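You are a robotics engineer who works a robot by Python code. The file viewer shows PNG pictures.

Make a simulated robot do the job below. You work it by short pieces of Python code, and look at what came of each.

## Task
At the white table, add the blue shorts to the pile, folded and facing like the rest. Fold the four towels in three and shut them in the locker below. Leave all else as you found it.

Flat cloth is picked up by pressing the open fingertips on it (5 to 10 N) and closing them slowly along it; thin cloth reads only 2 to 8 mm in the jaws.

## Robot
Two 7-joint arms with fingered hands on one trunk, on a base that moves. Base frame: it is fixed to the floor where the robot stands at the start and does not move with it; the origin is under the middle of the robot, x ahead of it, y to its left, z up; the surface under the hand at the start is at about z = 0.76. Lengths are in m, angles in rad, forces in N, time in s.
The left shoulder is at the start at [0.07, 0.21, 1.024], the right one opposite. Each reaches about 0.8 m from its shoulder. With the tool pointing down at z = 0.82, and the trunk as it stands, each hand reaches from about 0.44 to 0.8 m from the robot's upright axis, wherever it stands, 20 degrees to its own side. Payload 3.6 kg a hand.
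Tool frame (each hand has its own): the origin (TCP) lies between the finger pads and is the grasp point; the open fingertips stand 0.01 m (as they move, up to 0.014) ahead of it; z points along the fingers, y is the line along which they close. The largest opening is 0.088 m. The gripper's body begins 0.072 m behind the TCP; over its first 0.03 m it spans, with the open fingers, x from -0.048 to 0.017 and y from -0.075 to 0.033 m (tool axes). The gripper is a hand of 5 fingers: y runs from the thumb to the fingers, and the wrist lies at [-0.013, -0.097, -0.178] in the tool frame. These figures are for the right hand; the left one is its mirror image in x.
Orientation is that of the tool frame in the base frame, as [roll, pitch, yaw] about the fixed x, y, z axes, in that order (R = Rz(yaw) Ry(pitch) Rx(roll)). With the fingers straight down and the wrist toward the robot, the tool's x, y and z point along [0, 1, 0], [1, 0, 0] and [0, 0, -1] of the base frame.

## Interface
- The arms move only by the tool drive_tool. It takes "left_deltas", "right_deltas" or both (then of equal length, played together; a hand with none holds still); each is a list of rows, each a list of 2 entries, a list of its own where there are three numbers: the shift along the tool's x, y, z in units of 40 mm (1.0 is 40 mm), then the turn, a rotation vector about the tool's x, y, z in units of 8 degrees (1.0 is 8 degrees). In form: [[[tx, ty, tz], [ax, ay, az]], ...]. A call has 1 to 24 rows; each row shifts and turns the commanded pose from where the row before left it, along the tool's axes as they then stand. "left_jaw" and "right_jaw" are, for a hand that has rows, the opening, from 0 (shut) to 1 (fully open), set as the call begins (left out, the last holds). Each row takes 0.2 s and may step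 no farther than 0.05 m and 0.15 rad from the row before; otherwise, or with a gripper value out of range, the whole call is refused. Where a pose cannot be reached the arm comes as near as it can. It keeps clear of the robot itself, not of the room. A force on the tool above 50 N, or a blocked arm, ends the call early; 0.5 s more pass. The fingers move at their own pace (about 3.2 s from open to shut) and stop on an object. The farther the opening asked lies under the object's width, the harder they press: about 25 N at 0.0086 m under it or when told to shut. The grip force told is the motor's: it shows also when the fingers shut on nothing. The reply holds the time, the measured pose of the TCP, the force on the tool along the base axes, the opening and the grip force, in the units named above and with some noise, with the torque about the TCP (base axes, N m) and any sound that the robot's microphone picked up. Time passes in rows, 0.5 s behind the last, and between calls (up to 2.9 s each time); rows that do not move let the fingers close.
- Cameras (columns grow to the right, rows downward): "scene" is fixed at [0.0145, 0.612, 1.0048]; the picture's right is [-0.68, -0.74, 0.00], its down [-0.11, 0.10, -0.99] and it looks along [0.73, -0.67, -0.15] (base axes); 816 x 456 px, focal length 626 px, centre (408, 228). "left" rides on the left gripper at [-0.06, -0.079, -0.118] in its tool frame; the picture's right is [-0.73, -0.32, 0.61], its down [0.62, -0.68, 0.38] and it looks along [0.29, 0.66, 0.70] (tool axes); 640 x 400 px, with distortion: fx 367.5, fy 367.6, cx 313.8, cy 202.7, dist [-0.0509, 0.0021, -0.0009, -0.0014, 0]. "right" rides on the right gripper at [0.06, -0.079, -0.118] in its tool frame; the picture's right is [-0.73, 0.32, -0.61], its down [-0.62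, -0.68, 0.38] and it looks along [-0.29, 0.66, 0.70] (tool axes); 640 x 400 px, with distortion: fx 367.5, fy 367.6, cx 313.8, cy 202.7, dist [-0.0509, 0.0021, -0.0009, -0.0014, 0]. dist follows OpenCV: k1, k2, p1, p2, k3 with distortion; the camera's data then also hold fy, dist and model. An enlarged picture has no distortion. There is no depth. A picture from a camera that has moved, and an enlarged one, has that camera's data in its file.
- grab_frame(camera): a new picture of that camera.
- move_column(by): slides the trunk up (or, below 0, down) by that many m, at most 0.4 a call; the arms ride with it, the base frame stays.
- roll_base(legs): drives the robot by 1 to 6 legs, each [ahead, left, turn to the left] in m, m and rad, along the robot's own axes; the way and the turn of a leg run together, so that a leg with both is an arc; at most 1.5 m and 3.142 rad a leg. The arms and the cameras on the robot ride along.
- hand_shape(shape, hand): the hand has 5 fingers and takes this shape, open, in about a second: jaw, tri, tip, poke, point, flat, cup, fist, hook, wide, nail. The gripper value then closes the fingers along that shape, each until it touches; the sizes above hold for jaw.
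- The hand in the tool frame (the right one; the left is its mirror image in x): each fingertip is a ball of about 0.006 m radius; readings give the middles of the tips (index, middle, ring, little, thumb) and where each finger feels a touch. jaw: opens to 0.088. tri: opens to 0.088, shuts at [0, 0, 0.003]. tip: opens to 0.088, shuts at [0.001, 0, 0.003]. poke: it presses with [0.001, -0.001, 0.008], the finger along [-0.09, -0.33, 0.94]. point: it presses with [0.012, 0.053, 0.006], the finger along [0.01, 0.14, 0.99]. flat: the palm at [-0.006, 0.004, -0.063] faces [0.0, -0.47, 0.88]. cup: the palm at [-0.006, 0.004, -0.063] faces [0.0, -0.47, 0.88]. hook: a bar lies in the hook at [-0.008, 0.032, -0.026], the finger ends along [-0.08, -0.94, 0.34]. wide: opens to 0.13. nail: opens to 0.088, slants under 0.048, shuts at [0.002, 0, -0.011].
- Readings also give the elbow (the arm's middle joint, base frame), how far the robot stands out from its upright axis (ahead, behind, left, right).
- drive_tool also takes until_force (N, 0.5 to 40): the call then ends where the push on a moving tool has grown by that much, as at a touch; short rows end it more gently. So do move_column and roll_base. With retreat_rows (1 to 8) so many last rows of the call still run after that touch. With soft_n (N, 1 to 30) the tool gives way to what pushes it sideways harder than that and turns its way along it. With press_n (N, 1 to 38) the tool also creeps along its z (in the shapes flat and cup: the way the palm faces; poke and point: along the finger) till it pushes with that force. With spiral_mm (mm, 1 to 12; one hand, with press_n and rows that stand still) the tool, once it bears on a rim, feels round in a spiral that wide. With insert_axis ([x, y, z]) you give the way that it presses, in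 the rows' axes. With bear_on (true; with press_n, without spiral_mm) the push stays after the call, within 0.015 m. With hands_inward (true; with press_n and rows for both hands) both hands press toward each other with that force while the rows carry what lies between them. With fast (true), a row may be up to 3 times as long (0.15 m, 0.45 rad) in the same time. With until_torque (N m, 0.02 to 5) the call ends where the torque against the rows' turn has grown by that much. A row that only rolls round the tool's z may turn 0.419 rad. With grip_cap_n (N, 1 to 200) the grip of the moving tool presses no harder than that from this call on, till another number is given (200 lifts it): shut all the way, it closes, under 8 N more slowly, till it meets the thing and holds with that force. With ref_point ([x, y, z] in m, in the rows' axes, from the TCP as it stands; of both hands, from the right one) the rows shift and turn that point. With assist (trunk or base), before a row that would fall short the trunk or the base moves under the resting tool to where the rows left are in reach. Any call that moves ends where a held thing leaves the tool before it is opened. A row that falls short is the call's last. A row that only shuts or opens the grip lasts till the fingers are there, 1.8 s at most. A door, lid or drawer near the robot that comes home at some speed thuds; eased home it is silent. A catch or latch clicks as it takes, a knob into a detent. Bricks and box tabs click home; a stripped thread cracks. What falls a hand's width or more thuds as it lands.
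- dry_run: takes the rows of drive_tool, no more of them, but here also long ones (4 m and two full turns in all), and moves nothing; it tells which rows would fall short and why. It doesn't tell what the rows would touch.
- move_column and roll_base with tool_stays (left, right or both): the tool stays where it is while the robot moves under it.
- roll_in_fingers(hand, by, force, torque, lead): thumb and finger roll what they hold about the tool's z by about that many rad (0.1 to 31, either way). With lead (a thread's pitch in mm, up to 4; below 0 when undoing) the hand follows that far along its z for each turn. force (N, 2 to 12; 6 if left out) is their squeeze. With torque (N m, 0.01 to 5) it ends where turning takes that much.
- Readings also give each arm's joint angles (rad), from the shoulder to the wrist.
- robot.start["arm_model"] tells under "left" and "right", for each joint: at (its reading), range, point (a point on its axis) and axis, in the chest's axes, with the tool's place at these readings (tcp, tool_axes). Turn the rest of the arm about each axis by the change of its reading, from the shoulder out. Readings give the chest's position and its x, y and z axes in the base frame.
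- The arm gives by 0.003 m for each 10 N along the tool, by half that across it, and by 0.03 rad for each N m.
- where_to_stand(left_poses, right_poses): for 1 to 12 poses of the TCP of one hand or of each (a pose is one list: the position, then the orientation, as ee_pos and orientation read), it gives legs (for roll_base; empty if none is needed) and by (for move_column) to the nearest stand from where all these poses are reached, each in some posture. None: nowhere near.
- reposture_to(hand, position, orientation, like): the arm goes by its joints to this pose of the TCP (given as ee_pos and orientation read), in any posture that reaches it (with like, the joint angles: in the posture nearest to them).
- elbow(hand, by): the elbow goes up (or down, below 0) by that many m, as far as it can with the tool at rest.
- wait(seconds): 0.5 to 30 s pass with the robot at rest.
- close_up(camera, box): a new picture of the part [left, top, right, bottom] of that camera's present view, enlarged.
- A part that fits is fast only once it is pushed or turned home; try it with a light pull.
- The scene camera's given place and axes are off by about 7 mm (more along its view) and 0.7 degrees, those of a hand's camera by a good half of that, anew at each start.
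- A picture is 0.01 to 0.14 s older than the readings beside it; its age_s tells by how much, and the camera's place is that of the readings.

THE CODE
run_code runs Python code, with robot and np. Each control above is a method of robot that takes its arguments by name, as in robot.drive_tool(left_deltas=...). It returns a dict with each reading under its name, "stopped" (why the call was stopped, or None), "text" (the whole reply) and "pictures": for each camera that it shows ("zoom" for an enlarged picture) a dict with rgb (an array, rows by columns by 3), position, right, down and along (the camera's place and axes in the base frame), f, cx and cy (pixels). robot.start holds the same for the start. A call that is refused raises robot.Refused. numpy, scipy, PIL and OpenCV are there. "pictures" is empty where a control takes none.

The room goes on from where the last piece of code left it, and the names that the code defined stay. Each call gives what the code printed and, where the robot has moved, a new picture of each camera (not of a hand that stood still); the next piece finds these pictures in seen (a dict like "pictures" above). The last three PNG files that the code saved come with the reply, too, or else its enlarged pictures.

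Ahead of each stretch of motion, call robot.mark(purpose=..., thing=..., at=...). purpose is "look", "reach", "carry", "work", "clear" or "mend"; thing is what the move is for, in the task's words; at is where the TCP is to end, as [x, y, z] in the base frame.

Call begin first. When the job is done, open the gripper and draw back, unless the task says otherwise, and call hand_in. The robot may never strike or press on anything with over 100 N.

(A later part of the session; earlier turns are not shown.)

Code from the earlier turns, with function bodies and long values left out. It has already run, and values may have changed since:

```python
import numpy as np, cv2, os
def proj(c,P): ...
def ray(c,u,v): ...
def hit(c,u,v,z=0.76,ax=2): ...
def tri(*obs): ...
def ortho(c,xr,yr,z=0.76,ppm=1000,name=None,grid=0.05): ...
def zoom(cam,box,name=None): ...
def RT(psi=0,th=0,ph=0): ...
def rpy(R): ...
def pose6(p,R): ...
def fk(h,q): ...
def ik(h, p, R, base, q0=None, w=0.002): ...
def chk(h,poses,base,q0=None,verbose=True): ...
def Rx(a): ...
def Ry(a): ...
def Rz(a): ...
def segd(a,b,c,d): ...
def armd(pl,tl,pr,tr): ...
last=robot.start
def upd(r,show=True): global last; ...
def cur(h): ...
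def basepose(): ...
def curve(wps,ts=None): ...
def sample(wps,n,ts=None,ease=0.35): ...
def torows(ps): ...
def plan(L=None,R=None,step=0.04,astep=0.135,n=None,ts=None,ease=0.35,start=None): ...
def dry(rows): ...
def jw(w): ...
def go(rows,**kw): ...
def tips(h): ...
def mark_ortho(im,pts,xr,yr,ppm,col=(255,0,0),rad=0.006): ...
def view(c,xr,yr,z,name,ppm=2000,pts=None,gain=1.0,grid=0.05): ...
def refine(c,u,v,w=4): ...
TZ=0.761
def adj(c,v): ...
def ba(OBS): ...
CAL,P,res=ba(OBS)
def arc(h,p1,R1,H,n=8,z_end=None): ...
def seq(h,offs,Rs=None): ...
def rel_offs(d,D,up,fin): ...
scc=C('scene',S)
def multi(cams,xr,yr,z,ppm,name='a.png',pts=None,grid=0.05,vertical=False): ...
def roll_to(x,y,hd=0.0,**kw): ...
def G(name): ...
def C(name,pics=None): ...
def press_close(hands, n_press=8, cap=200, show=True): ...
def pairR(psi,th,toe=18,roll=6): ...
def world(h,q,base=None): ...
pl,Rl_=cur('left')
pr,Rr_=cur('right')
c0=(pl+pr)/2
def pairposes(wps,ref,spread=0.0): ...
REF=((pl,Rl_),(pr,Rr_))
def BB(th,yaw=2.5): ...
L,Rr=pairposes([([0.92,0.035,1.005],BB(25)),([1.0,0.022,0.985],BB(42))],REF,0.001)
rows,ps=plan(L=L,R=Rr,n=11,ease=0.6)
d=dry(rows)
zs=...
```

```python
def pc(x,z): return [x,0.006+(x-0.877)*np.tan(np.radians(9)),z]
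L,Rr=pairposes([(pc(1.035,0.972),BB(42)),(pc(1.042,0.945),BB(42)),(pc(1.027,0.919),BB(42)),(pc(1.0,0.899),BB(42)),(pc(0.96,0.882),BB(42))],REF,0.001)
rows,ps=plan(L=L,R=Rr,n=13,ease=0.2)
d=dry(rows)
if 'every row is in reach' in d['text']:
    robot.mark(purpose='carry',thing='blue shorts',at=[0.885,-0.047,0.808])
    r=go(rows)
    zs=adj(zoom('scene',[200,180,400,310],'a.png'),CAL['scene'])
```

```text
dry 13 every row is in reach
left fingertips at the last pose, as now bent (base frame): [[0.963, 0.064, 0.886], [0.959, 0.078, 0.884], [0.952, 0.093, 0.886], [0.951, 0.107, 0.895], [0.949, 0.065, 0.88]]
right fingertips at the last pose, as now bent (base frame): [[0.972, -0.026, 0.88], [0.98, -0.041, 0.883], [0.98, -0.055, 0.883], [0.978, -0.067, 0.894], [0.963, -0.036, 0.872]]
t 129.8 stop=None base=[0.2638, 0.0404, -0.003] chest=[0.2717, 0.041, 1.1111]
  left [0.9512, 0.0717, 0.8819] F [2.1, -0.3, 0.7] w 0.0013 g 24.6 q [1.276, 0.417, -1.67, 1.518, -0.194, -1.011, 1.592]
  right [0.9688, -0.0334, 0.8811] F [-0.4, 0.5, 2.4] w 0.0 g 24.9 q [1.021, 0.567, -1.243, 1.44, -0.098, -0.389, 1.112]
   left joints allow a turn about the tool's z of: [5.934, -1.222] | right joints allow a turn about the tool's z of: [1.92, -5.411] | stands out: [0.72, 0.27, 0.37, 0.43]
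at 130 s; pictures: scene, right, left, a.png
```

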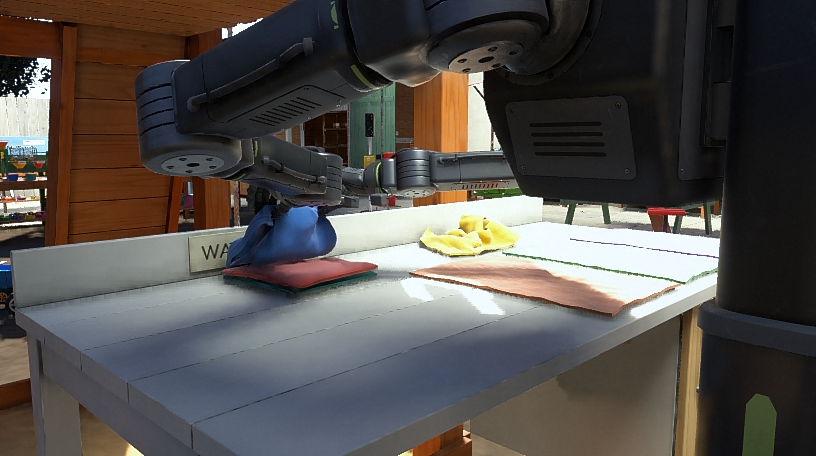

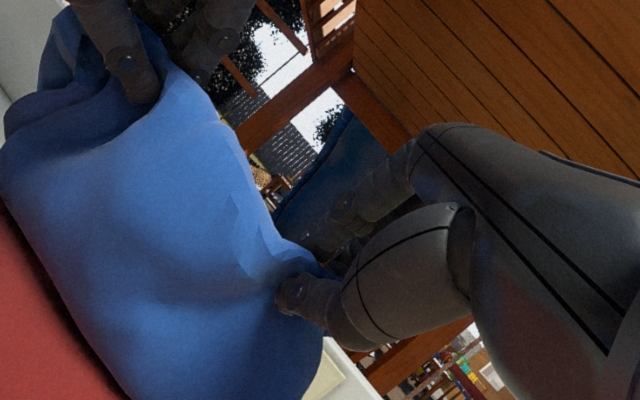

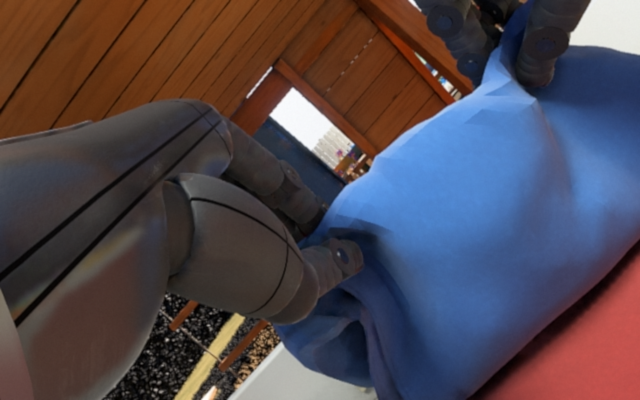

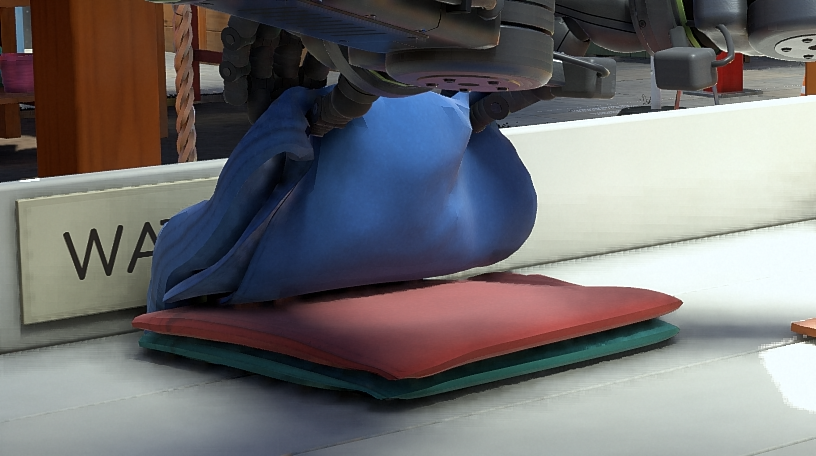

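```python
L,Rr=pairposes([(pc(0.922,0.856),BB(42)),(pc(0.893,0.829),BB(41)),(pc(0.874,0.812),BB(40))],REF,0.001)
rows,ps=plan(L=L,R=Rr,n=9,ease=0.3)
d=dry(rows)
if 'every row is in reach' in d['text']:
    r=go(rows)
    zs=adj(zoom('scene',[200,190,400,310],'a.png'),CAL['scene'])
    print(r['left_elbow'],r['right_elbow'])
```

```text
dry 9 every row is in reach
left fingertips at the last pose, as now bent (base frame): [[0.877, 0.051, 0.816], [0.873, 0.065, 0.814], [0.866, 0.08, 0.816], [0.865, 0.093, 0.826], [0.863, 0.051, 0.81]]
right fingertips at the last pose, as now bent (base frame): [[0.885, -0.04, 0.811], [0.894, -0.055, 0.814], [0.894, -0.069, 0.814], [0.893, -0.08, 0.824], [0.876, -0.05, 0.803]]
t 132.2 stop=None base=[0.2638, 0.0404, -0.003] chest=[0.271, 0.0409, 1.1119]
  left [0.8652, 0.0582, 0.8129] F [2.3, -0.8, 1.9] w 0.0015 g 24.6 q [1.112, 0.443, -1.728, 1.71, -0.346, -1.21, 1.658]
  right [0.8827, -0.0479, 0.8124] F [0.6, 0.5, 3.3] w 0.0 g 24.9 q [0.71, 0.688, -1.124, 1.696, -0.311, -0.456, 1.162]
   left joints allow a turn about the tool's z of: [1.745, -1.047] | right joints allow a turn about the tool's z of: [1.745, -5.236] | stands out: [0.64, 0.27, 0.38, 0.46]
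[0.596, 0.356, 0.98] [0.511, -0.344, 0.928]
at 132 s; pictures: scene, right, left, a.png
```

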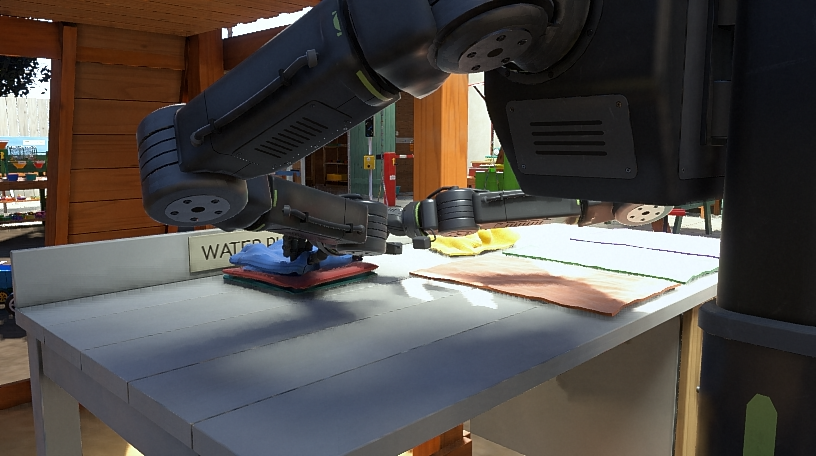

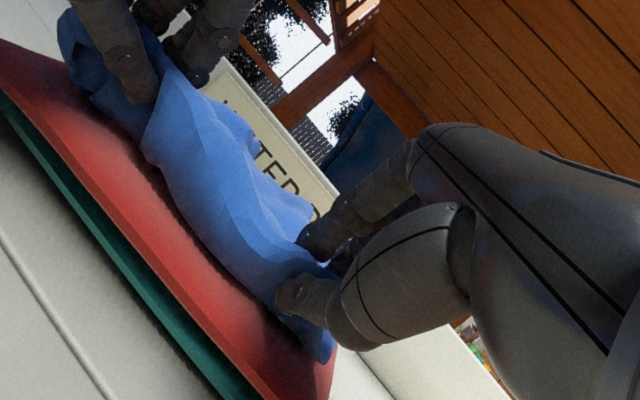

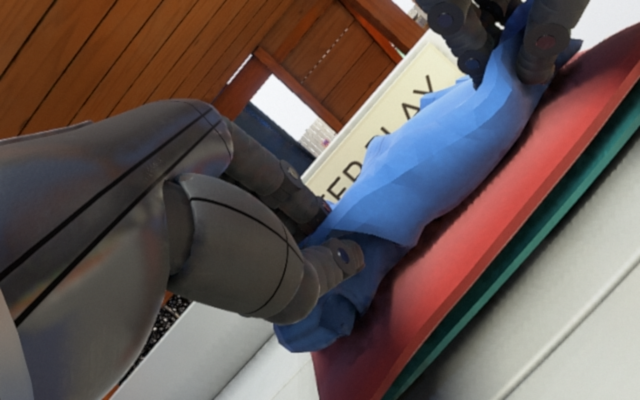

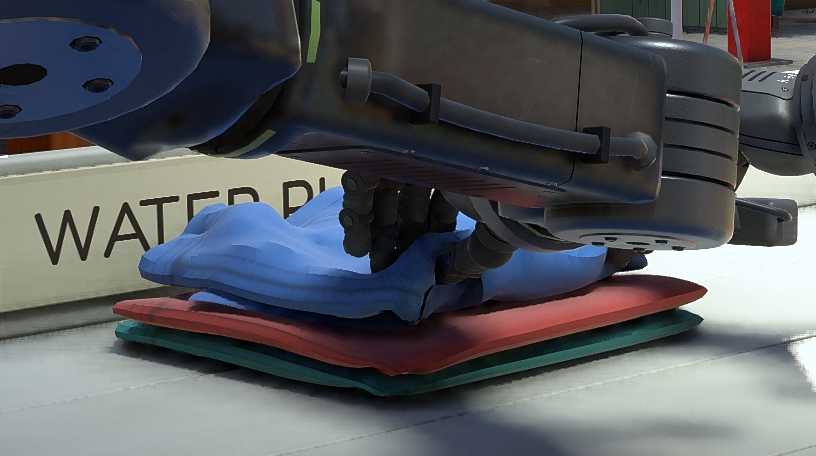

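```python
robot.mark(purpose='clear',thing='blue shorts',at=[0.76,-0.10,0.92])
def rel(sy):
    o=[[-0.002,0.001,0],[-0.004,0.002,0.001],[-0.005,0.003,0.003],[-0.005,0.003,0.006],[-0.006,0.003,0.009],[-0.010,0.003,0.012],[-0.018,0.002,0.016],[-0.03,0,0.022],[-0.045,0,0.032],[-0.062,0.008*sy,0.048],[-0.08,0.018*sy,0.068],[-0.10,0.03*sy,0.09],[-0.115,0.04*sy,0.108]]
    return o
rows=dict(left_deltas=seq('left',rel(1)),right_deltas=seq('right',rel(-1)))
d=dry(rows)
if 'every row is in reach' in d['text']:
    r=go(rows,left_jaw=jw(0.045),right_jaw=jw(0.045))
    zs=adj(zoom('scene',[200,210,400,320],'a.png'),CAL['scene'])
    multi(['left','right'],(0.78,1.1),(-0.16,0.2),0.80,1800,'b.png')
```

```text
dry 13 every row is in reach
left fingertips at the last pose, as now bent (base frame): [[0.763, 0.09, 0.925], [0.758, 0.103, 0.922], [0.751, 0.119, 0.924], [0.75, 0.132, 0.934], [0.748, 0.091, 0.919]]
right fingertips at the last pose, as now bent (base frame): [[0.77, -0.079, 0.919], [0.779, -0.095, 0.922], [0.779, -0.109, 0.922], [0.778, -0.12, 0.933], [0.761, -0.09, 0.912]]
t 135.4 stop=None base=[0.2638, 0.0404, -0.003] chest=[0.2701, 0.0407, 1.1112]
  left [0.7506, 0.0978, 0.921] F [1.9, -0.6, 0.7] w 0.0445 g 0.1 q [0.531, 0.548, -1.007, 2.368, -0.387, -1.405, 0.916]
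  right [0.7682, -0.0872, 0.9212] F [-0.5, -0.1, 3.3] w 0.0449 g 0.1 q [0.747, 1.098, -1.115, 2.342, -0.099, -0.745, 1.148]
   left joints allow a turn about the tool's z of: [5.061, -0.698] | right joints allow a turn about the tool's z of: [1.222, -0.873] | stands out: [0.54, 0.27, 0.42, 0.54]
at 135 s; pictures: scene, right, left, a.png, b.png
```

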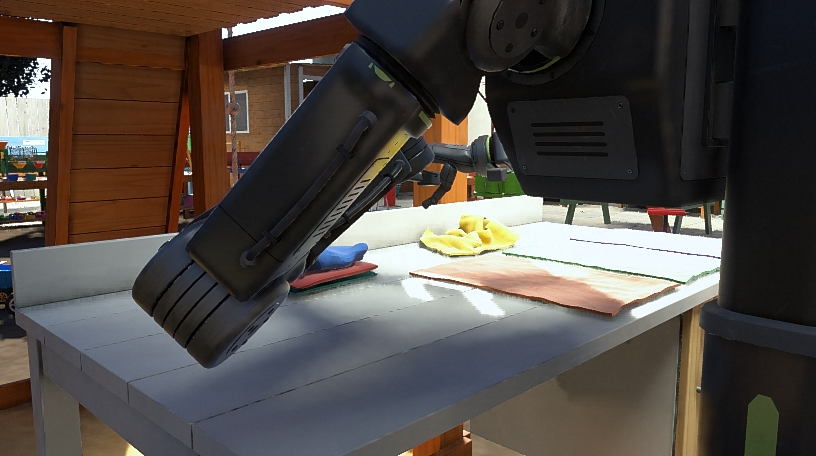

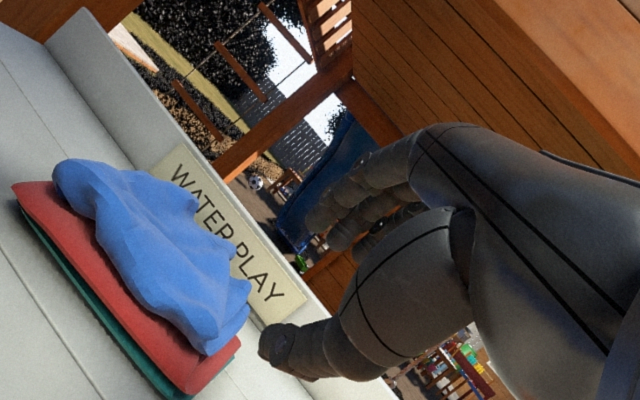

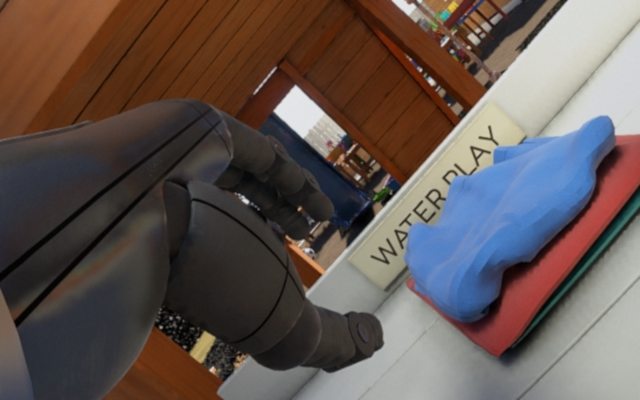

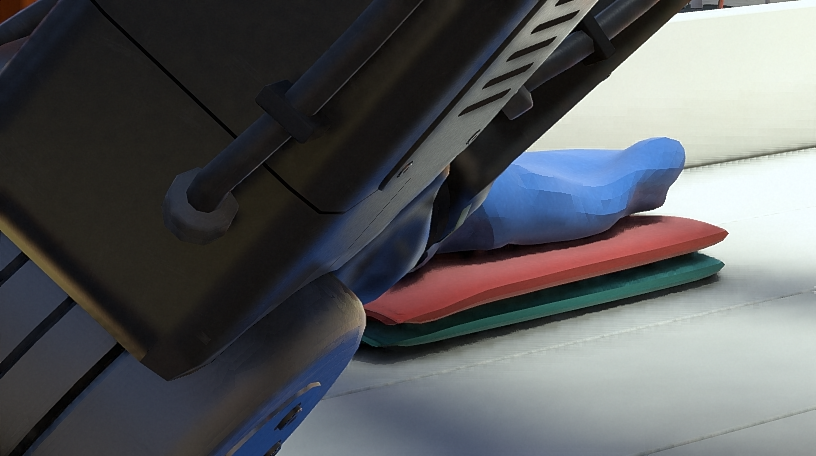

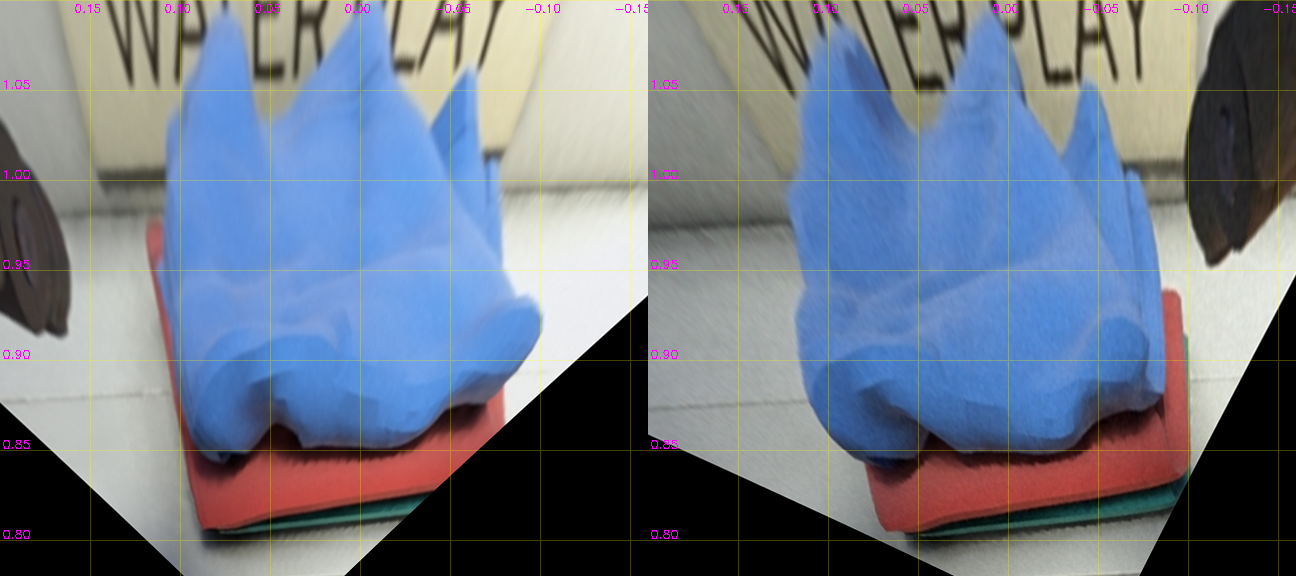

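```python
print(last['left_elbow'],last['right_elbow'])
robot.mark(purpose='clear',thing='blue shorts',at=list(map(float,cur('left')[0])))
r=upd(robot.elbow(hand='left',by=0.22))
print(r['left_elbow'])
zs=adj(zoom('scene',[210,220,390,310],'a.png'),CAL['scene'])
zr=adj(zoom('right',[0,130,300,400],'b.png'),CAL['right'])
zl=adj(zoom('left',[380,90,640,370],'c.png'),CAL['left'])
```

```text
[0.491, 0.39, 0.882] [0.456, -0.431, 1.0]
t 135.9 stop=None base=[0.2638, 0.0404, -0.003] chest=[0.2699, 0.0407, 1.1112]
  left [0.7502, 0.0973, 0.9213] F [2.0, -1.3, 1.0] w 0.0445 g 0.2 q [0.531, 0.546, -1.011, 2.368, -0.391, -1.407, 0.916]
  right [0.7677, -0.087, 0.9206] F [-0.7, 0.4, 3.1] w 0.0449 g 0.0 q [0.745, 1.096, -1.115, 2.344, -0.103, -0.745, 1.15]
   left hand out of reach, approached as far as the arm can: row 1 | stands out: [0.54, 0.27, 0.42, 0.54]
[0.491, 0.389, 0.882]
at 136 s; pictures: scene, a.png, b.png, c.png
```

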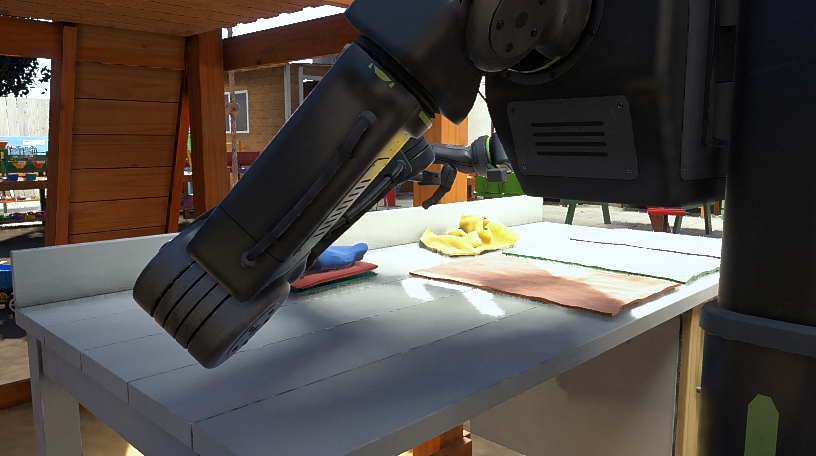

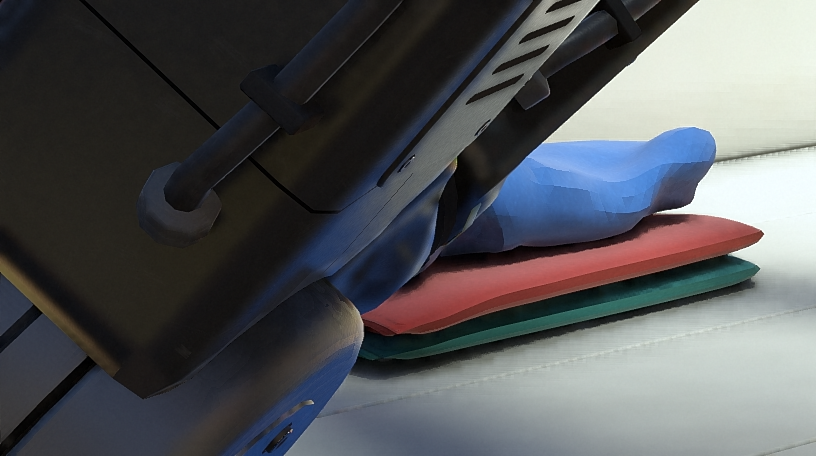

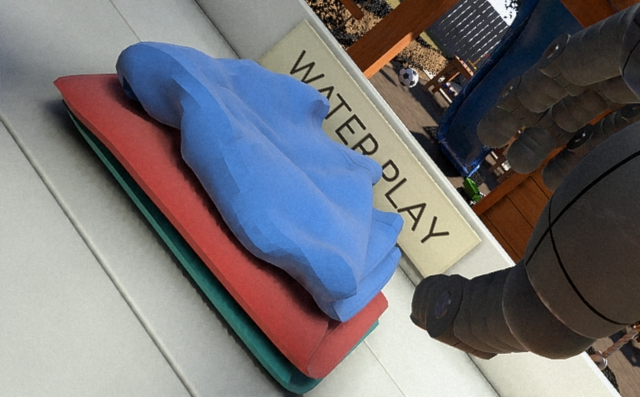

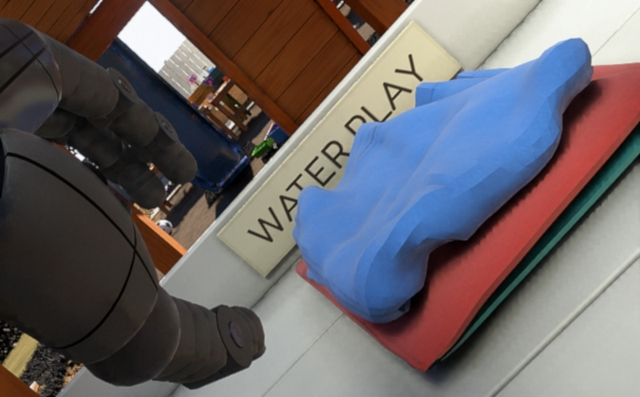

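```python
RfL=RT(9-18,28); RfR=RT(9+18,28)
def palmTCP(h,P,R): return np.array(P)-R@np.array([0.006 if h=='left' else -0.006,0.004,-0.063])
tL=palmTCP('left',[0.868,0.072,0.875],RfL); tR=palmTCP('right',[0.888,-0.056,0.875],RfR)
qL,ep,er,pts=ik('left',tL,RfL,basepose(),[1.55,0.6,-1.8,1.7,0.4,-0.9,1.5]); print(qL,ep,er,pts[3],tL,tR)
q0=np.array(last['left_joint angles'])
for s in np.linspace(0,1,5):
    p,R,pts=world('left',q0+(qL-q0)*s); print(round(s,2),p,pts[3])
```

```text
[ 1.322  0.429 -1.829  1.615  0.058 -1.017  1.719] 7.4636563837880685e-06 0.005221318560050378 [0.618 0.351 1.034] [0.893 0.062 0.817] [ 0.908 -0.039  0.817]
0.0 [0.748 0.096 0.923] [0.492 0.388 0.883]
0.25 [0.771 0.045 0.888] [0.533 0.377 0.91 ]
0.5 [0.797 0.021 0.852] [0.569 0.368 0.945]
0.75 [0.837 0.027 0.824] [0.598 0.359 0.987]
1.0 [0.893 0.062 0.818] [0.618 0.351 1.034]
at 136 s; pictures: none, as the robot has not moved
```

```python
robot.mark(purpose='work',thing='blue shorts',at=list(map(float,tR+[0,0,-0.06])))
r=upd(robot.hand_shape(shape='flat',hand='right'),False); print(r['right_fingertips'],r['right_width'])
r=upd(robot.hand_shape(shape='flat',hand='left'),False); print(r['left_fingertips'])
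rows,ps=plan(L=[(tL+[-0.045,0.008,0.05],RT(-9,31)),(tL+[0,0,-0.015],RfL)],R=[(tR+[-0.045,-0.01,0.05],RT(27,31)),(tR+[0,0,-0.015],RfR)],n=8,ease=0.4)
d=dry(rows)
```

```text
[[0.0099, 0.0791, -0.0182], [-0.0086, 0.084, -0.0108], [-0.0267, 0.0789, -0.0171], [-0.0446, 0.0601, -0.0264], [0.0414, 0.0423, -0.0382]] 0.0806
[[-0.0101, 0.0779, -0.0179], [0.0085, 0.0831, -0.011], [0.027, 0.0798, -0.0169], [0.0448, 0.0597, -0.0267], [-0.0409, 0.0437, -0.0377]]
dry 8 every row is in reach
left fingertips at the last pose, as now bent (base frame): [[0.951, 0.044, 0.854], [0.962, 0.061, 0.85], [0.959, 0.08, 0.854], [0.94, 0.101, 0.854], [0.907, 0.019, 0.856]]
right fingertips at the last pose, as now bent (base frame): [[0.96, -0.003, 0.858], [0.976, -0.016, 0.857], [0.977, -0.035, 0.858], [0.967, -0.062, 0.857], [0.914, 0.002, 0.858]]
at 138 s; pictures: scene, right, left
```

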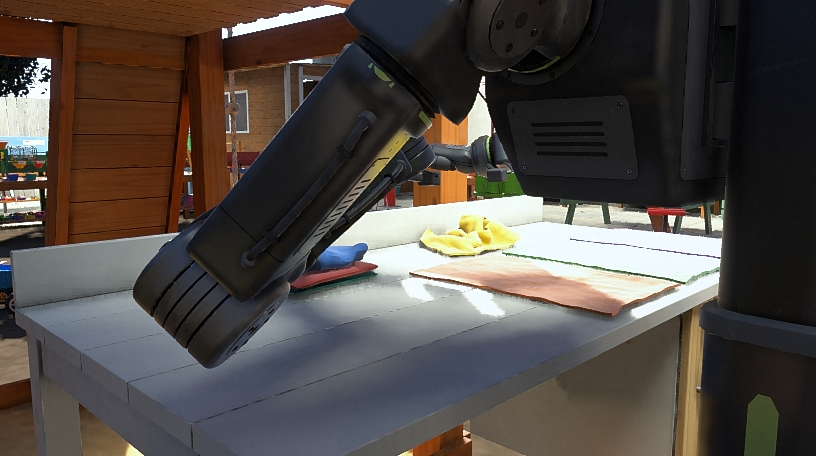

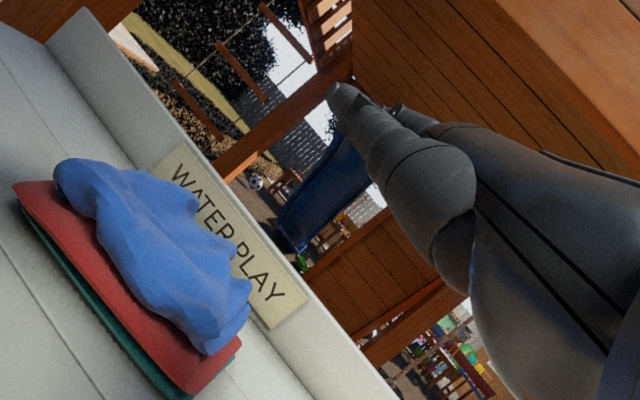

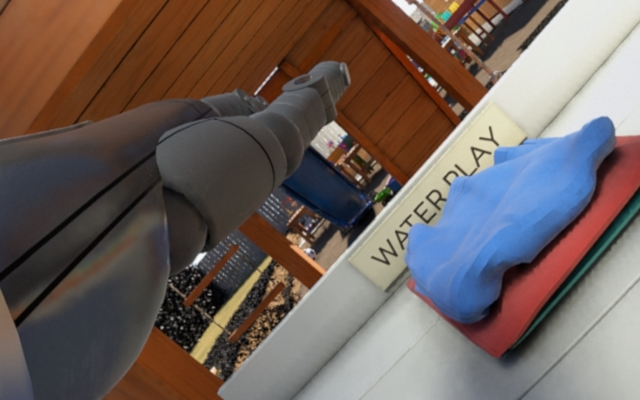

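```python
RfL=RT(9-18,26); RfR=RT(9+18,26)
PLp=np.array([0.882,0.082,0.845]); PRp=np.array([0.904,-0.064,0.845])
tL=palmTCP('left',PLp,RfL); tR=palmTCP('right',PRp,RfR)
rows,ps=plan(L=[(tL+[-0.045,0.005,0.06],RT(-9,30)),(tL,RfL)],R=[(tR+[-0.045,-0.008,0.06],RT(27,30)),(tR,RfR)],n=8,ease=0.4)
d=dry(rows)
if 'every row is in reach' in d['text']:
    r=go(rows); print(r['left_elbow'],r['right_elbow'])
    if min(r['left_elbow'][2],r['right_elbow'][2])>0.895:
        rows,ps=plan(L=[(tL+[0,0,-0.05],RfL)],R=[(tR+[0,0,-0.05],RfR)],n=6,ease=0)
        r=go(rows,until_force=8); print(r['left_elbow'],r['right_elbow'])
    zs=adj(zoom('scene',[200,190,400,310],'a.png'),CAL['scene'])
```

```text
dry 8 every row is in reach
left fingertips at the last pose, as now bent (base frame): [[0.965, 0.054, 0.836], [0.975, 0.071, 0.832], [0.973, 0.09, 0.836], [0.953, 0.111, 0.836], [0.921, 0.029, 0.839]]
right fingertips at the last pose, as now bent (base frame): [[0.975, -0.011, 0.84], [0.992, -0.024, 0.839], [0.993, -0.044, 0.84], [0.983, -0.07, 0.84], [0.93, -0.006, 0.841]]
t 140.1 stop=None base=[0.2638, 0.0404, -0.003] chest=[0.2709, 0.0408, 1.1113]
  left [0.904, 0.0734, 0.7857] F [1.0, -0.9, 0.9] w 0.0 g 0.0 q [0.62, 0.272, -0.859, 1.522, -0.131, -0.913, 0.866]
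  right [0.922, -0.0489, 0.7863] F [-0.4, -0.4, 1.7] w 0.0 g 0.0 q [0.997, 0.613, -1.356, 1.44, 0.328, -0.435, 0.906]
   left joints allow a turn about the tool's z of: [0.873, -1.047] | right joints allow a turn about the tool's z of: [1.571, -1.745] | stands out: [0.73, 0.27, 0.35, 0.44]
[0.529, 0.312, 0.877] [0.564, -0.323, 0.972]
at 140 s; pictures: scene, right, left, a.png
```

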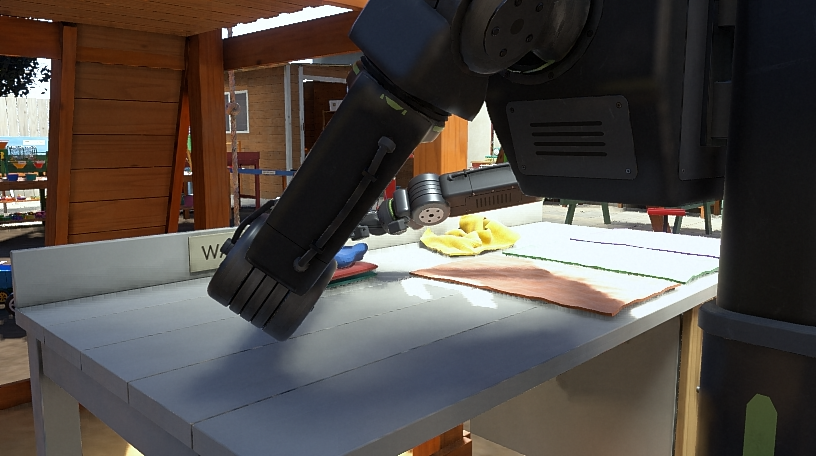

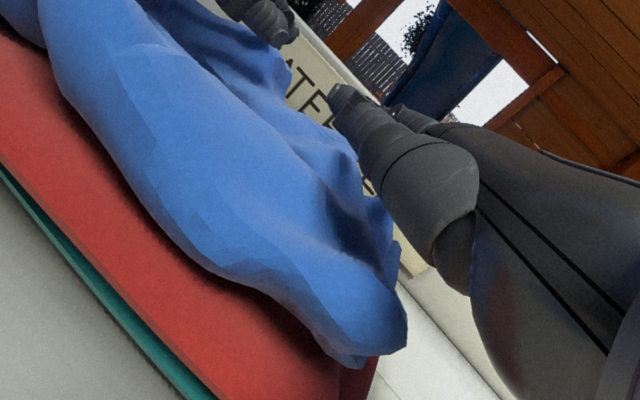

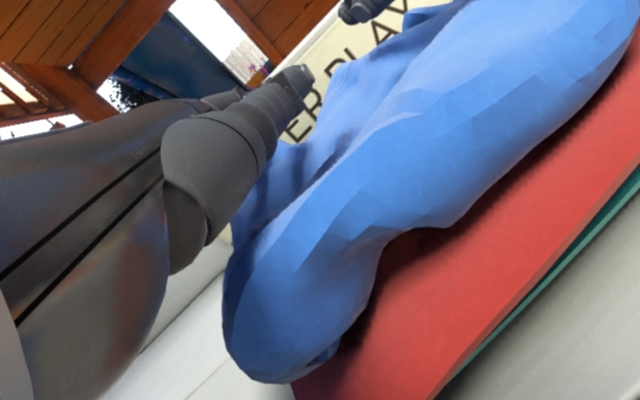

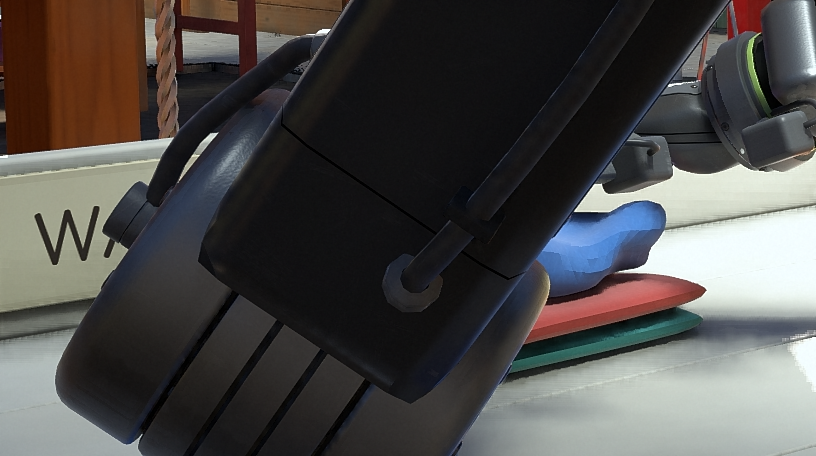

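```python
r=upd(robot.elbow(hand='left',by=0.2)); print(r['left_elbow'])
if min(r['left_elbow'][2],r['right_elbow'][2])>0.93:
    rows,ps=plan(L=[(tL+[0,0,-0.052],RfL)],R=[(tR+[0,0,-0.052],RfR)],n=6,ease=0)
    r=go(rows,until_force=8); print(r['left_elbow'],r['right_elbow'])
    zs=adj(zoom('scene',[200,190,400,310],'a.png'),CAL['scene'])
```

```text
t 142.1 stop=None base=[0.2638, 0.0404, -0.003] chest=[0.2714, 0.0411, 1.1097]
  left [0.9043, 0.0737, 0.7859] F [0.8, -0.5, 0.5] w 0.0 g 0.0 q [1.499, 0.333, -2.15, 1.527, 0.115, -0.923, 1.995]
  right [0.9222, -0.0488, 0.7863] F [-0.4, -0.1, 2.1] w 0.0 g 0.0 q [1.0, 0.614, -1.356, 1.445, 0.33, -0.44, 0.906]
   stands out: [0.73, 0.27, 0.36, 0.44]
[0.634, 0.328, 1.072]
t 145.0 stop=stopped in row 6 (left hand): the force on the tool changed by as much as was asked; the commanded pose now lies on the row's line, as far along as the tool got base=[0.2638, 0.0404, -0.003] chest=[0.27, 0.0409, 1.1108]
  left [0.9055, 0.0722, 0.7406] F [0.4, -0.4, 5.3] w 0.0806 g 0.0 q [1.372, 0.291, -2.143, 1.391, -0.002, -0.888, 2.058]
  right [0.9232, -0.0477, 0.7398] F [-1.0, -0.8, 5.5] w 0.0 g 0.1 q [0.89, 0.541, -1.297, 1.3, 0.223, -0.33, 0.911]
   left joints allow a turn about the tool's z of: [2.269, -1.92] | right joints allow a turn about the tool's z of: [1.745, -1.396] | stands out: [0.74, 0.27, 0.35, 0.42] | stopped in row 6 (left hand): the force on the tool changed by as much as was asked; the commanded pose now lies on the row's line, as far along as the tool got
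[0.63, 0.315, 1.036] [0.557, -0.304, 0.942]
at 145 s; pictures: scene, right, left, a.png
```

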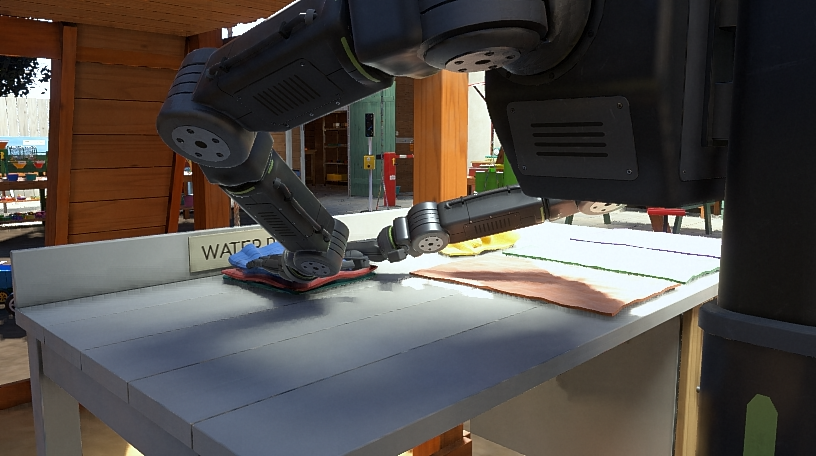

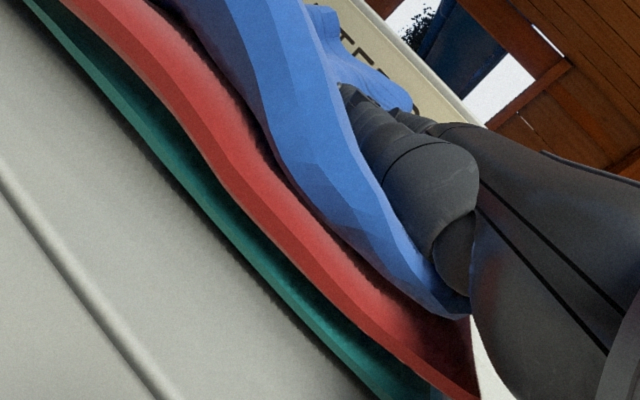

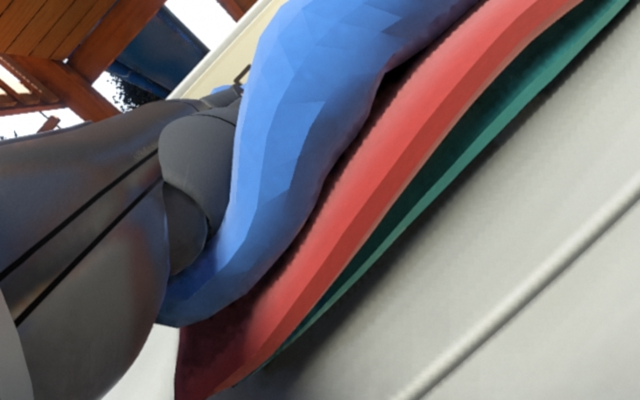

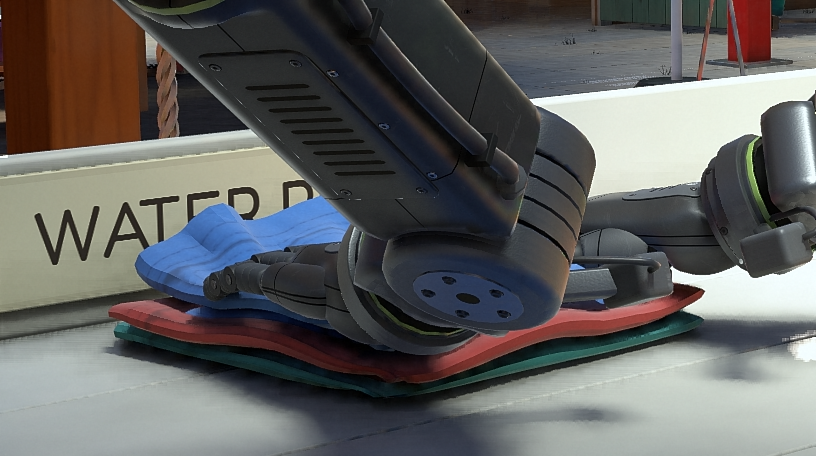

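```python
robot.mark(purpose='clear',thing='blue shorts',at=[0.72,-0.08,0.98])
pl,_=cur('left'); pr,_=cur('right')
rows,ps=plan(L=[(pl+[0,0,0.05],RfL),([0.84,0.11,0.86],RT(-14,14)),([0.72,0.15,0.90],RT(-16,0))],R=[(pr+[0,0,0.05],RfR),([0.85,-0.065,0.86],RT(22,14)),([0.72,-0.07,0.90],RT(16,0))],n=10,ease=0.4)
d=dry(rows)
if 'every row is in reach' in d['text']:
    r=go(rows); print(r['left_elbow'],r['right_elbow'])
    r=upd(robot.move_column(by=0.085)); print(r['left_elbow'],r['right_elbow'])
    zs=adj(zoom('scene',[210,220,390,310],'a.png'),CAL['scene'])
    multi(['left','right'],(0.78,1.1),(-0.16,0.2),0.80,1800,'b.png')
```

```text
dry 10 every row is in reach
left fingertips at the last pose, as now bent (base frame): [[0.796, 0.117, 0.92], [0.809, 0.133, 0.915], [0.806, 0.153, 0.919], [0.794, 0.176, 0.93], [0.758, 0.103, 0.939]]
right fingertips at the last pose, as now bent (base frame): [[0.795, -0.037, 0.919], [0.809, -0.053, 0.915], [0.807, -0.072, 0.919], [0.796, -0.095, 0.931], [0.757, -0.023, 0.939]]
t 147.9 stop=None base=[0.2638, 0.0404, -0.003] chest=[0.2707, 0.0411, 1.1114]
  left [0.721, 0.1488, 0.9004] F [0.2, 0.0, 0.5] w 0.0806 g 0.1 q [2.03, 0.759, -2.199, 2.29, 0.916, -0.969, 1.508]
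  right [0.7204, -0.0686, 0.8998] F [0.3, 0.3, 0.1] w 0.0806 g 0.1 q [1.396, 0.88, -1.496, 2.288, 0.86, -1.335, 1.185]
   left joints allow a turn about the tool's z of: [0.524, -2.269] | right joints allow a turn about the tool's z of: [2.269, -2.618] | stands out: [0.55, 0.27, 0.48, 0.49]
[0.5609, 0.445, 1.202] [0.551, -0.388, 1.076]
t 149.6 stop=None base=[0.2638, 0.0404, -0.003] chest=[0.271, 0.0412, 1.1958]
  left [0.7207, 0.1497, 0.9845] F [0.0, 0.2, 0.6] w 0.0806 g 0.1 q [2.039, 0.757, -2.211, 2.293, 0.916, -0.962, 1.513]
  right [0.7207, -0.0682, 0.9847] F [-0.1, 0.2, 0.4] w 0.0806 g 0.1 q [1.396, 0.88, -1.496, 2.288, 0.862, -1.335, 1.185]
   stands out: [0.55, 0.27, 0.48, 0.49]
[0.56, 0.444, 1.288] [0.551, -0.388, 1.16]
at 150 s; pictures: scene, right, left, a.png, b.png
```

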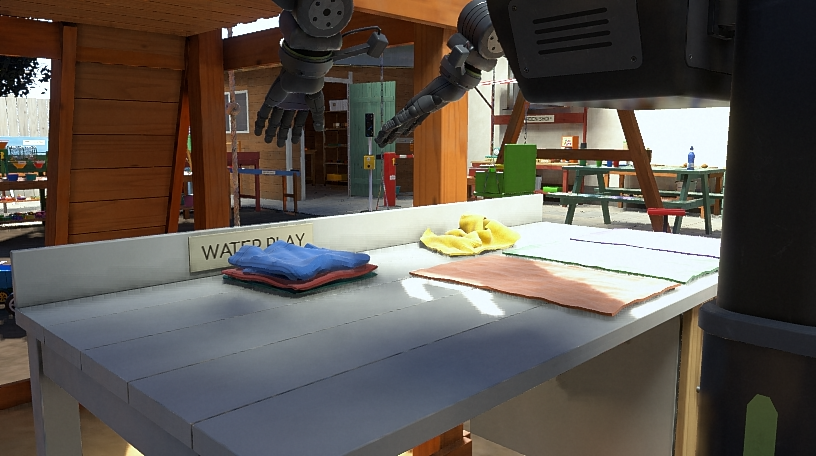

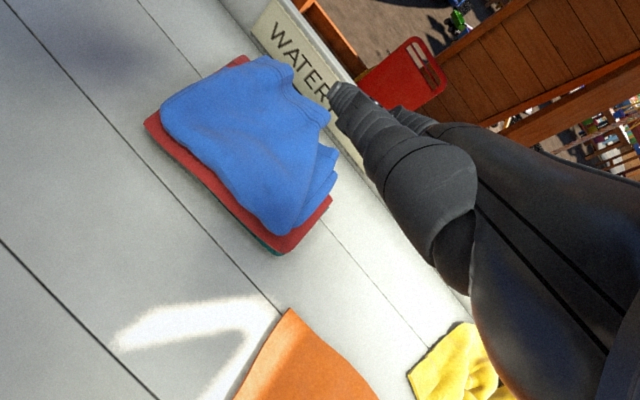

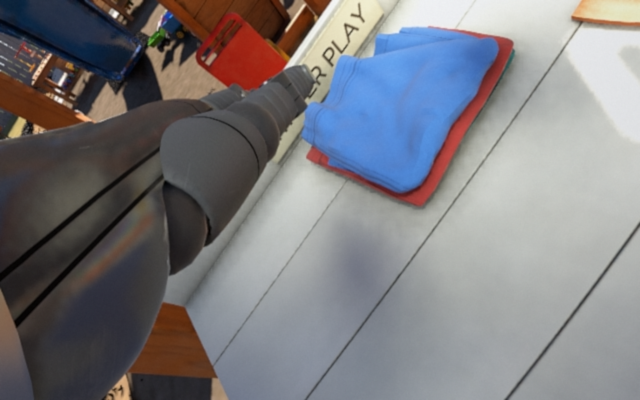

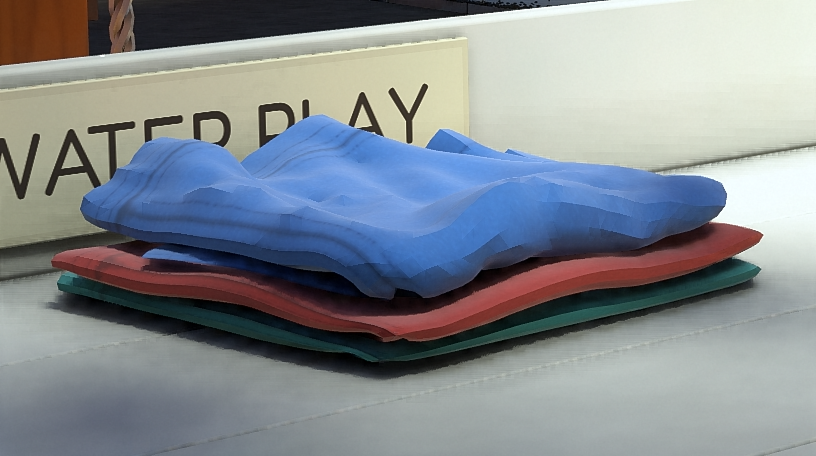

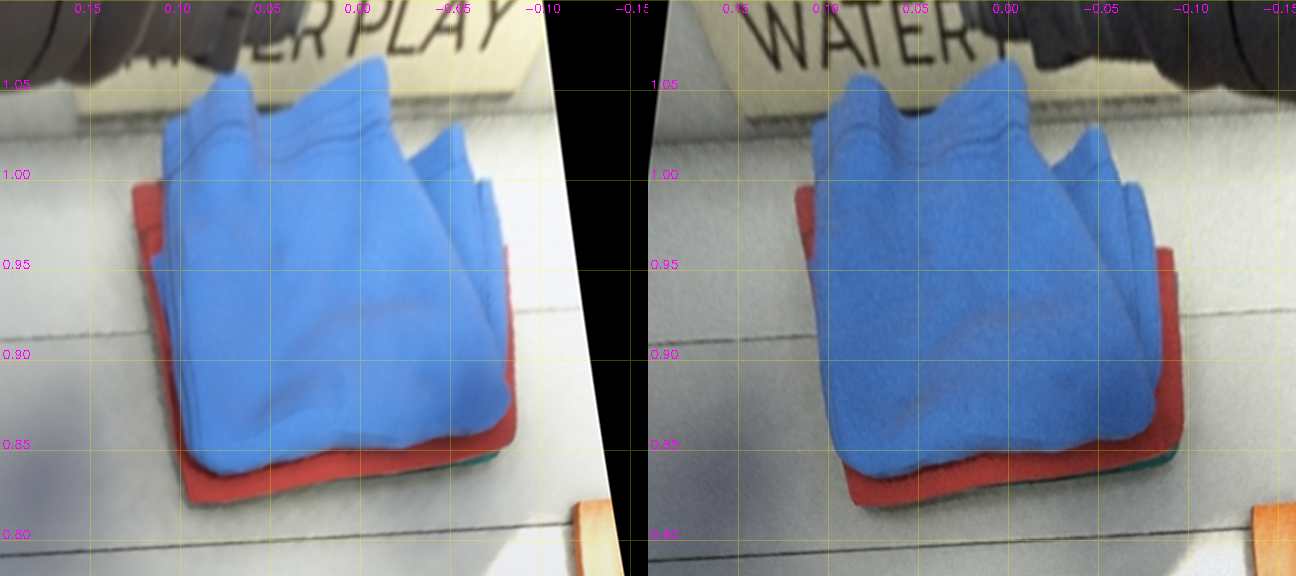

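```python
TA=3.2; T0=np.array([0.394,0.385,0.0])
def T2W(u,v,z=TZ): return T0+Rz(TA)@np.array([u,v,z])
def W2T(p): return Rz(-TA)@(np.array(p)-T0)
def hitT(c,uu,vv,val,ax):
    o=W2T(c['position']); d=Rz(-TA)@ray(c,uu,vv); return o+d*(val-o[ax])/d[ax]
zc=adj(zoom('scene',[440,300,720,456],'a.png'),CAL['scene'])
for uf in (0.01,0.02,0.03):
    a=hitT(scc,680,330,uf,0); print('door plane',uf,'left',a,'right top',hitT(scc,776,268,uf,0),'right bottom',hitT(scc,767,400,uf,0),'side far bottom',hitT(scc,470,431,a[1],1),'handle base',hitT(scc,702,324,uf,0),hitT(scc,698,389,uf,0))
print('table right corner',hitT(scc,791,248,TZ,2), 'far right',hitT(scc,542,220,TZ,2))
def pairT(th,toe=12,roll=0,yaw=TA):
    B=Rz(yaw)@Ry(-th); return B@Rx(-roll)@RT(-toe), B@Rx(roll)@RT(toe)
base=(0.185,-0.285,np.radians(TA),1.2)
for h,sg,i in (('left',1,0),('right',-1,1)):
    chk(h,[([0.49,-0.27+sg*0.095,0.772],pairT(0)[i]),([0.58,-0.265+sg*0.095,0.85],pairT(-15)[i]),([0.70,-0.26+sg*0.095,0.795],pairT(-32)[i]),([0.75,-0.26+sg*0.095,0.80],pairT(-32)[i]),([0.82,-0.255+sg*0.095,0.772],pairT(0)[i]),([0.62,-0.265+sg*0.095,0.80],pairT(35)[i]),([0.55,-0.265+sg*0.095,0.82],pairT(35)[i])],base,q0=[1.9,0.7,-2.1,2.2,0.9,-1.0,1.5])
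```

```text
door plane 0.01 left [ 0.01  -0.756  0.702] right top [ 0.01  -1.289  0.722] right bottom [ 0.01  -1.307  0.412] side far bottom [ 0.432 -0.756  0.387] handle base [ 0.01  -0.853  0.69 ] [ 0.01  -0.855  0.573]
door plane 0.02 left [ 0.02  -0.783  0.693] right top [ 0.02  -1.331  0.714] right bottom [ 0.02  -1.349  0.396] side far bottom [ 0.454 -0.783  0.37 ] handle base [ 0.02  -0.883  0.682] [ 0.02  -0.885  0.561]
door plane 0.03 left [ 0.03  -0.81   0.685] right top [ 0.03  -1.373  0.707] right bottom [ 0.03  -1.391  0.38 ] side far bottom [ 0.475 -0.81   0.353] handle base [ 0.03  -0.913  0.673] [ 0.03  -0.915  0.55 ]
table right corner [-0.003 -1.346  0.761] far right [ 0.662 -1.378  0.761]
left [ 0.49  -0.175  0.772] err 0.000 0.0 q [ 1.21  0.6  -2.31  2.27  0.01 -1.36  1.99] elb [0.47 0.1  1.09] wr [ 0.4  -0.15  0.95]
left [ 0.58 -0.17  0.85] err 0.000 0.0 q [ 1.54  0.68 -2.1   2.14  0.81 -1.02  1.55] elb [0.48 0.12 1.18] wr [ 0.54 -0.14  1.05]
left [ 0.7   -0.165  0.795] err 0.000 0.0 q [ 1.29  0.42 -1.81  1.25  1.45 -1.02  0.7 ] elb [0.51 0.04 1.11] wr [ 0.71 -0.13  0.99]
left [ 0.75  -0.165  0.8  ] err 0.000 0.0 q [ 1.27  0.27 -1.74  0.9   1.55 -1.06  0.47] elb [ 0.53 -0.    1.11] wr [ 0.76 -0.13  1.  ]
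left [ 0.82  -0.16   0.772] err 0.000 0.0 q [ 1.15  0.33 -1.7   1.03  0.8  -0.65  0.92] elb [0.51 0.02 1.08] wr [ 0.73 -0.13  0.95]
left [ 0.62 -0.17  0.8 ] err 0.000 0.0 q [ 0.74  0.71 -1.77  1.99 -0.68 -1.3   1.72] elb [0.39 0.12 1.01] wr [ 0.44 -0.15  0.89]
left [ 0.55 -0.17  0.82] err 0.000 0.0 q [ 0.49  0.79 -1.66  2.19 -0.84 -1.37  1.57] elb [0.34 0.13 0.99] wr [ 0.37 -0.15  0.91]
right [ 0.49  -0.365  0.772] err 0.000 0.2 q [ 0.93  0.76 -2.03  2.3  -0.07 -1.37  1.74] elb [ 0.46 -0.67  1.05] wr [ 0.4  -0.4   0.95]
right [ 0.58 -0.36  0.85] err 0.000 0.0 q [ 1.24  0.78 -1.77  2.17  0.75 -1.21  1.38] elb [ 0.5  -0.68  1.12] wr [ 0.54 -0.39  1.05]
right [ 0.7   -0.355  0.795] err 0.000 0.0 q [ 1.15  0.48 -1.58  1.31  1.28 -1.15  0.7 ] elb [ 0.53 -0.59  1.08] wr [ 0.72 -0.39  0.99]
right [ 0.75  -0.355  0.8  ] err 0.000 0.0 q [ 1.17  0.35 -1.53  1.    1.36 -1.16  0.5 ] elb [ 0.54 -0.55  1.09] wr [ 0.77 -0.39  1.  ]
right [ 0.82  -0.35   0.772] err 0.000 0.0 q [ 1.04  0.39 -1.5   1.11  0.69 -0.74  0.84] elb [ 0.52 -0.57  1.05] wr [ 0.73 -0.39  0.95]
right [ 0.62 -0.36  0.8 ] err 0.000 0.0 q [ 0.56  0.76 -1.6   2.02 -0.75 -1.23  1.63] elb [ 0.4  -0.67  0.99] wr [ 0.44 -0.4   0.89]
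right [ 0.55 -0.36  0.82] err 0.000 0.0 q [ 0.43  0.8  -1.63  2.21 -0.87 -1.37  1.55] elb [ 0.37 -0.69  0.99] wr [ 0.37 -0.4   0.91]
at 150 s; pictures: a.png
```

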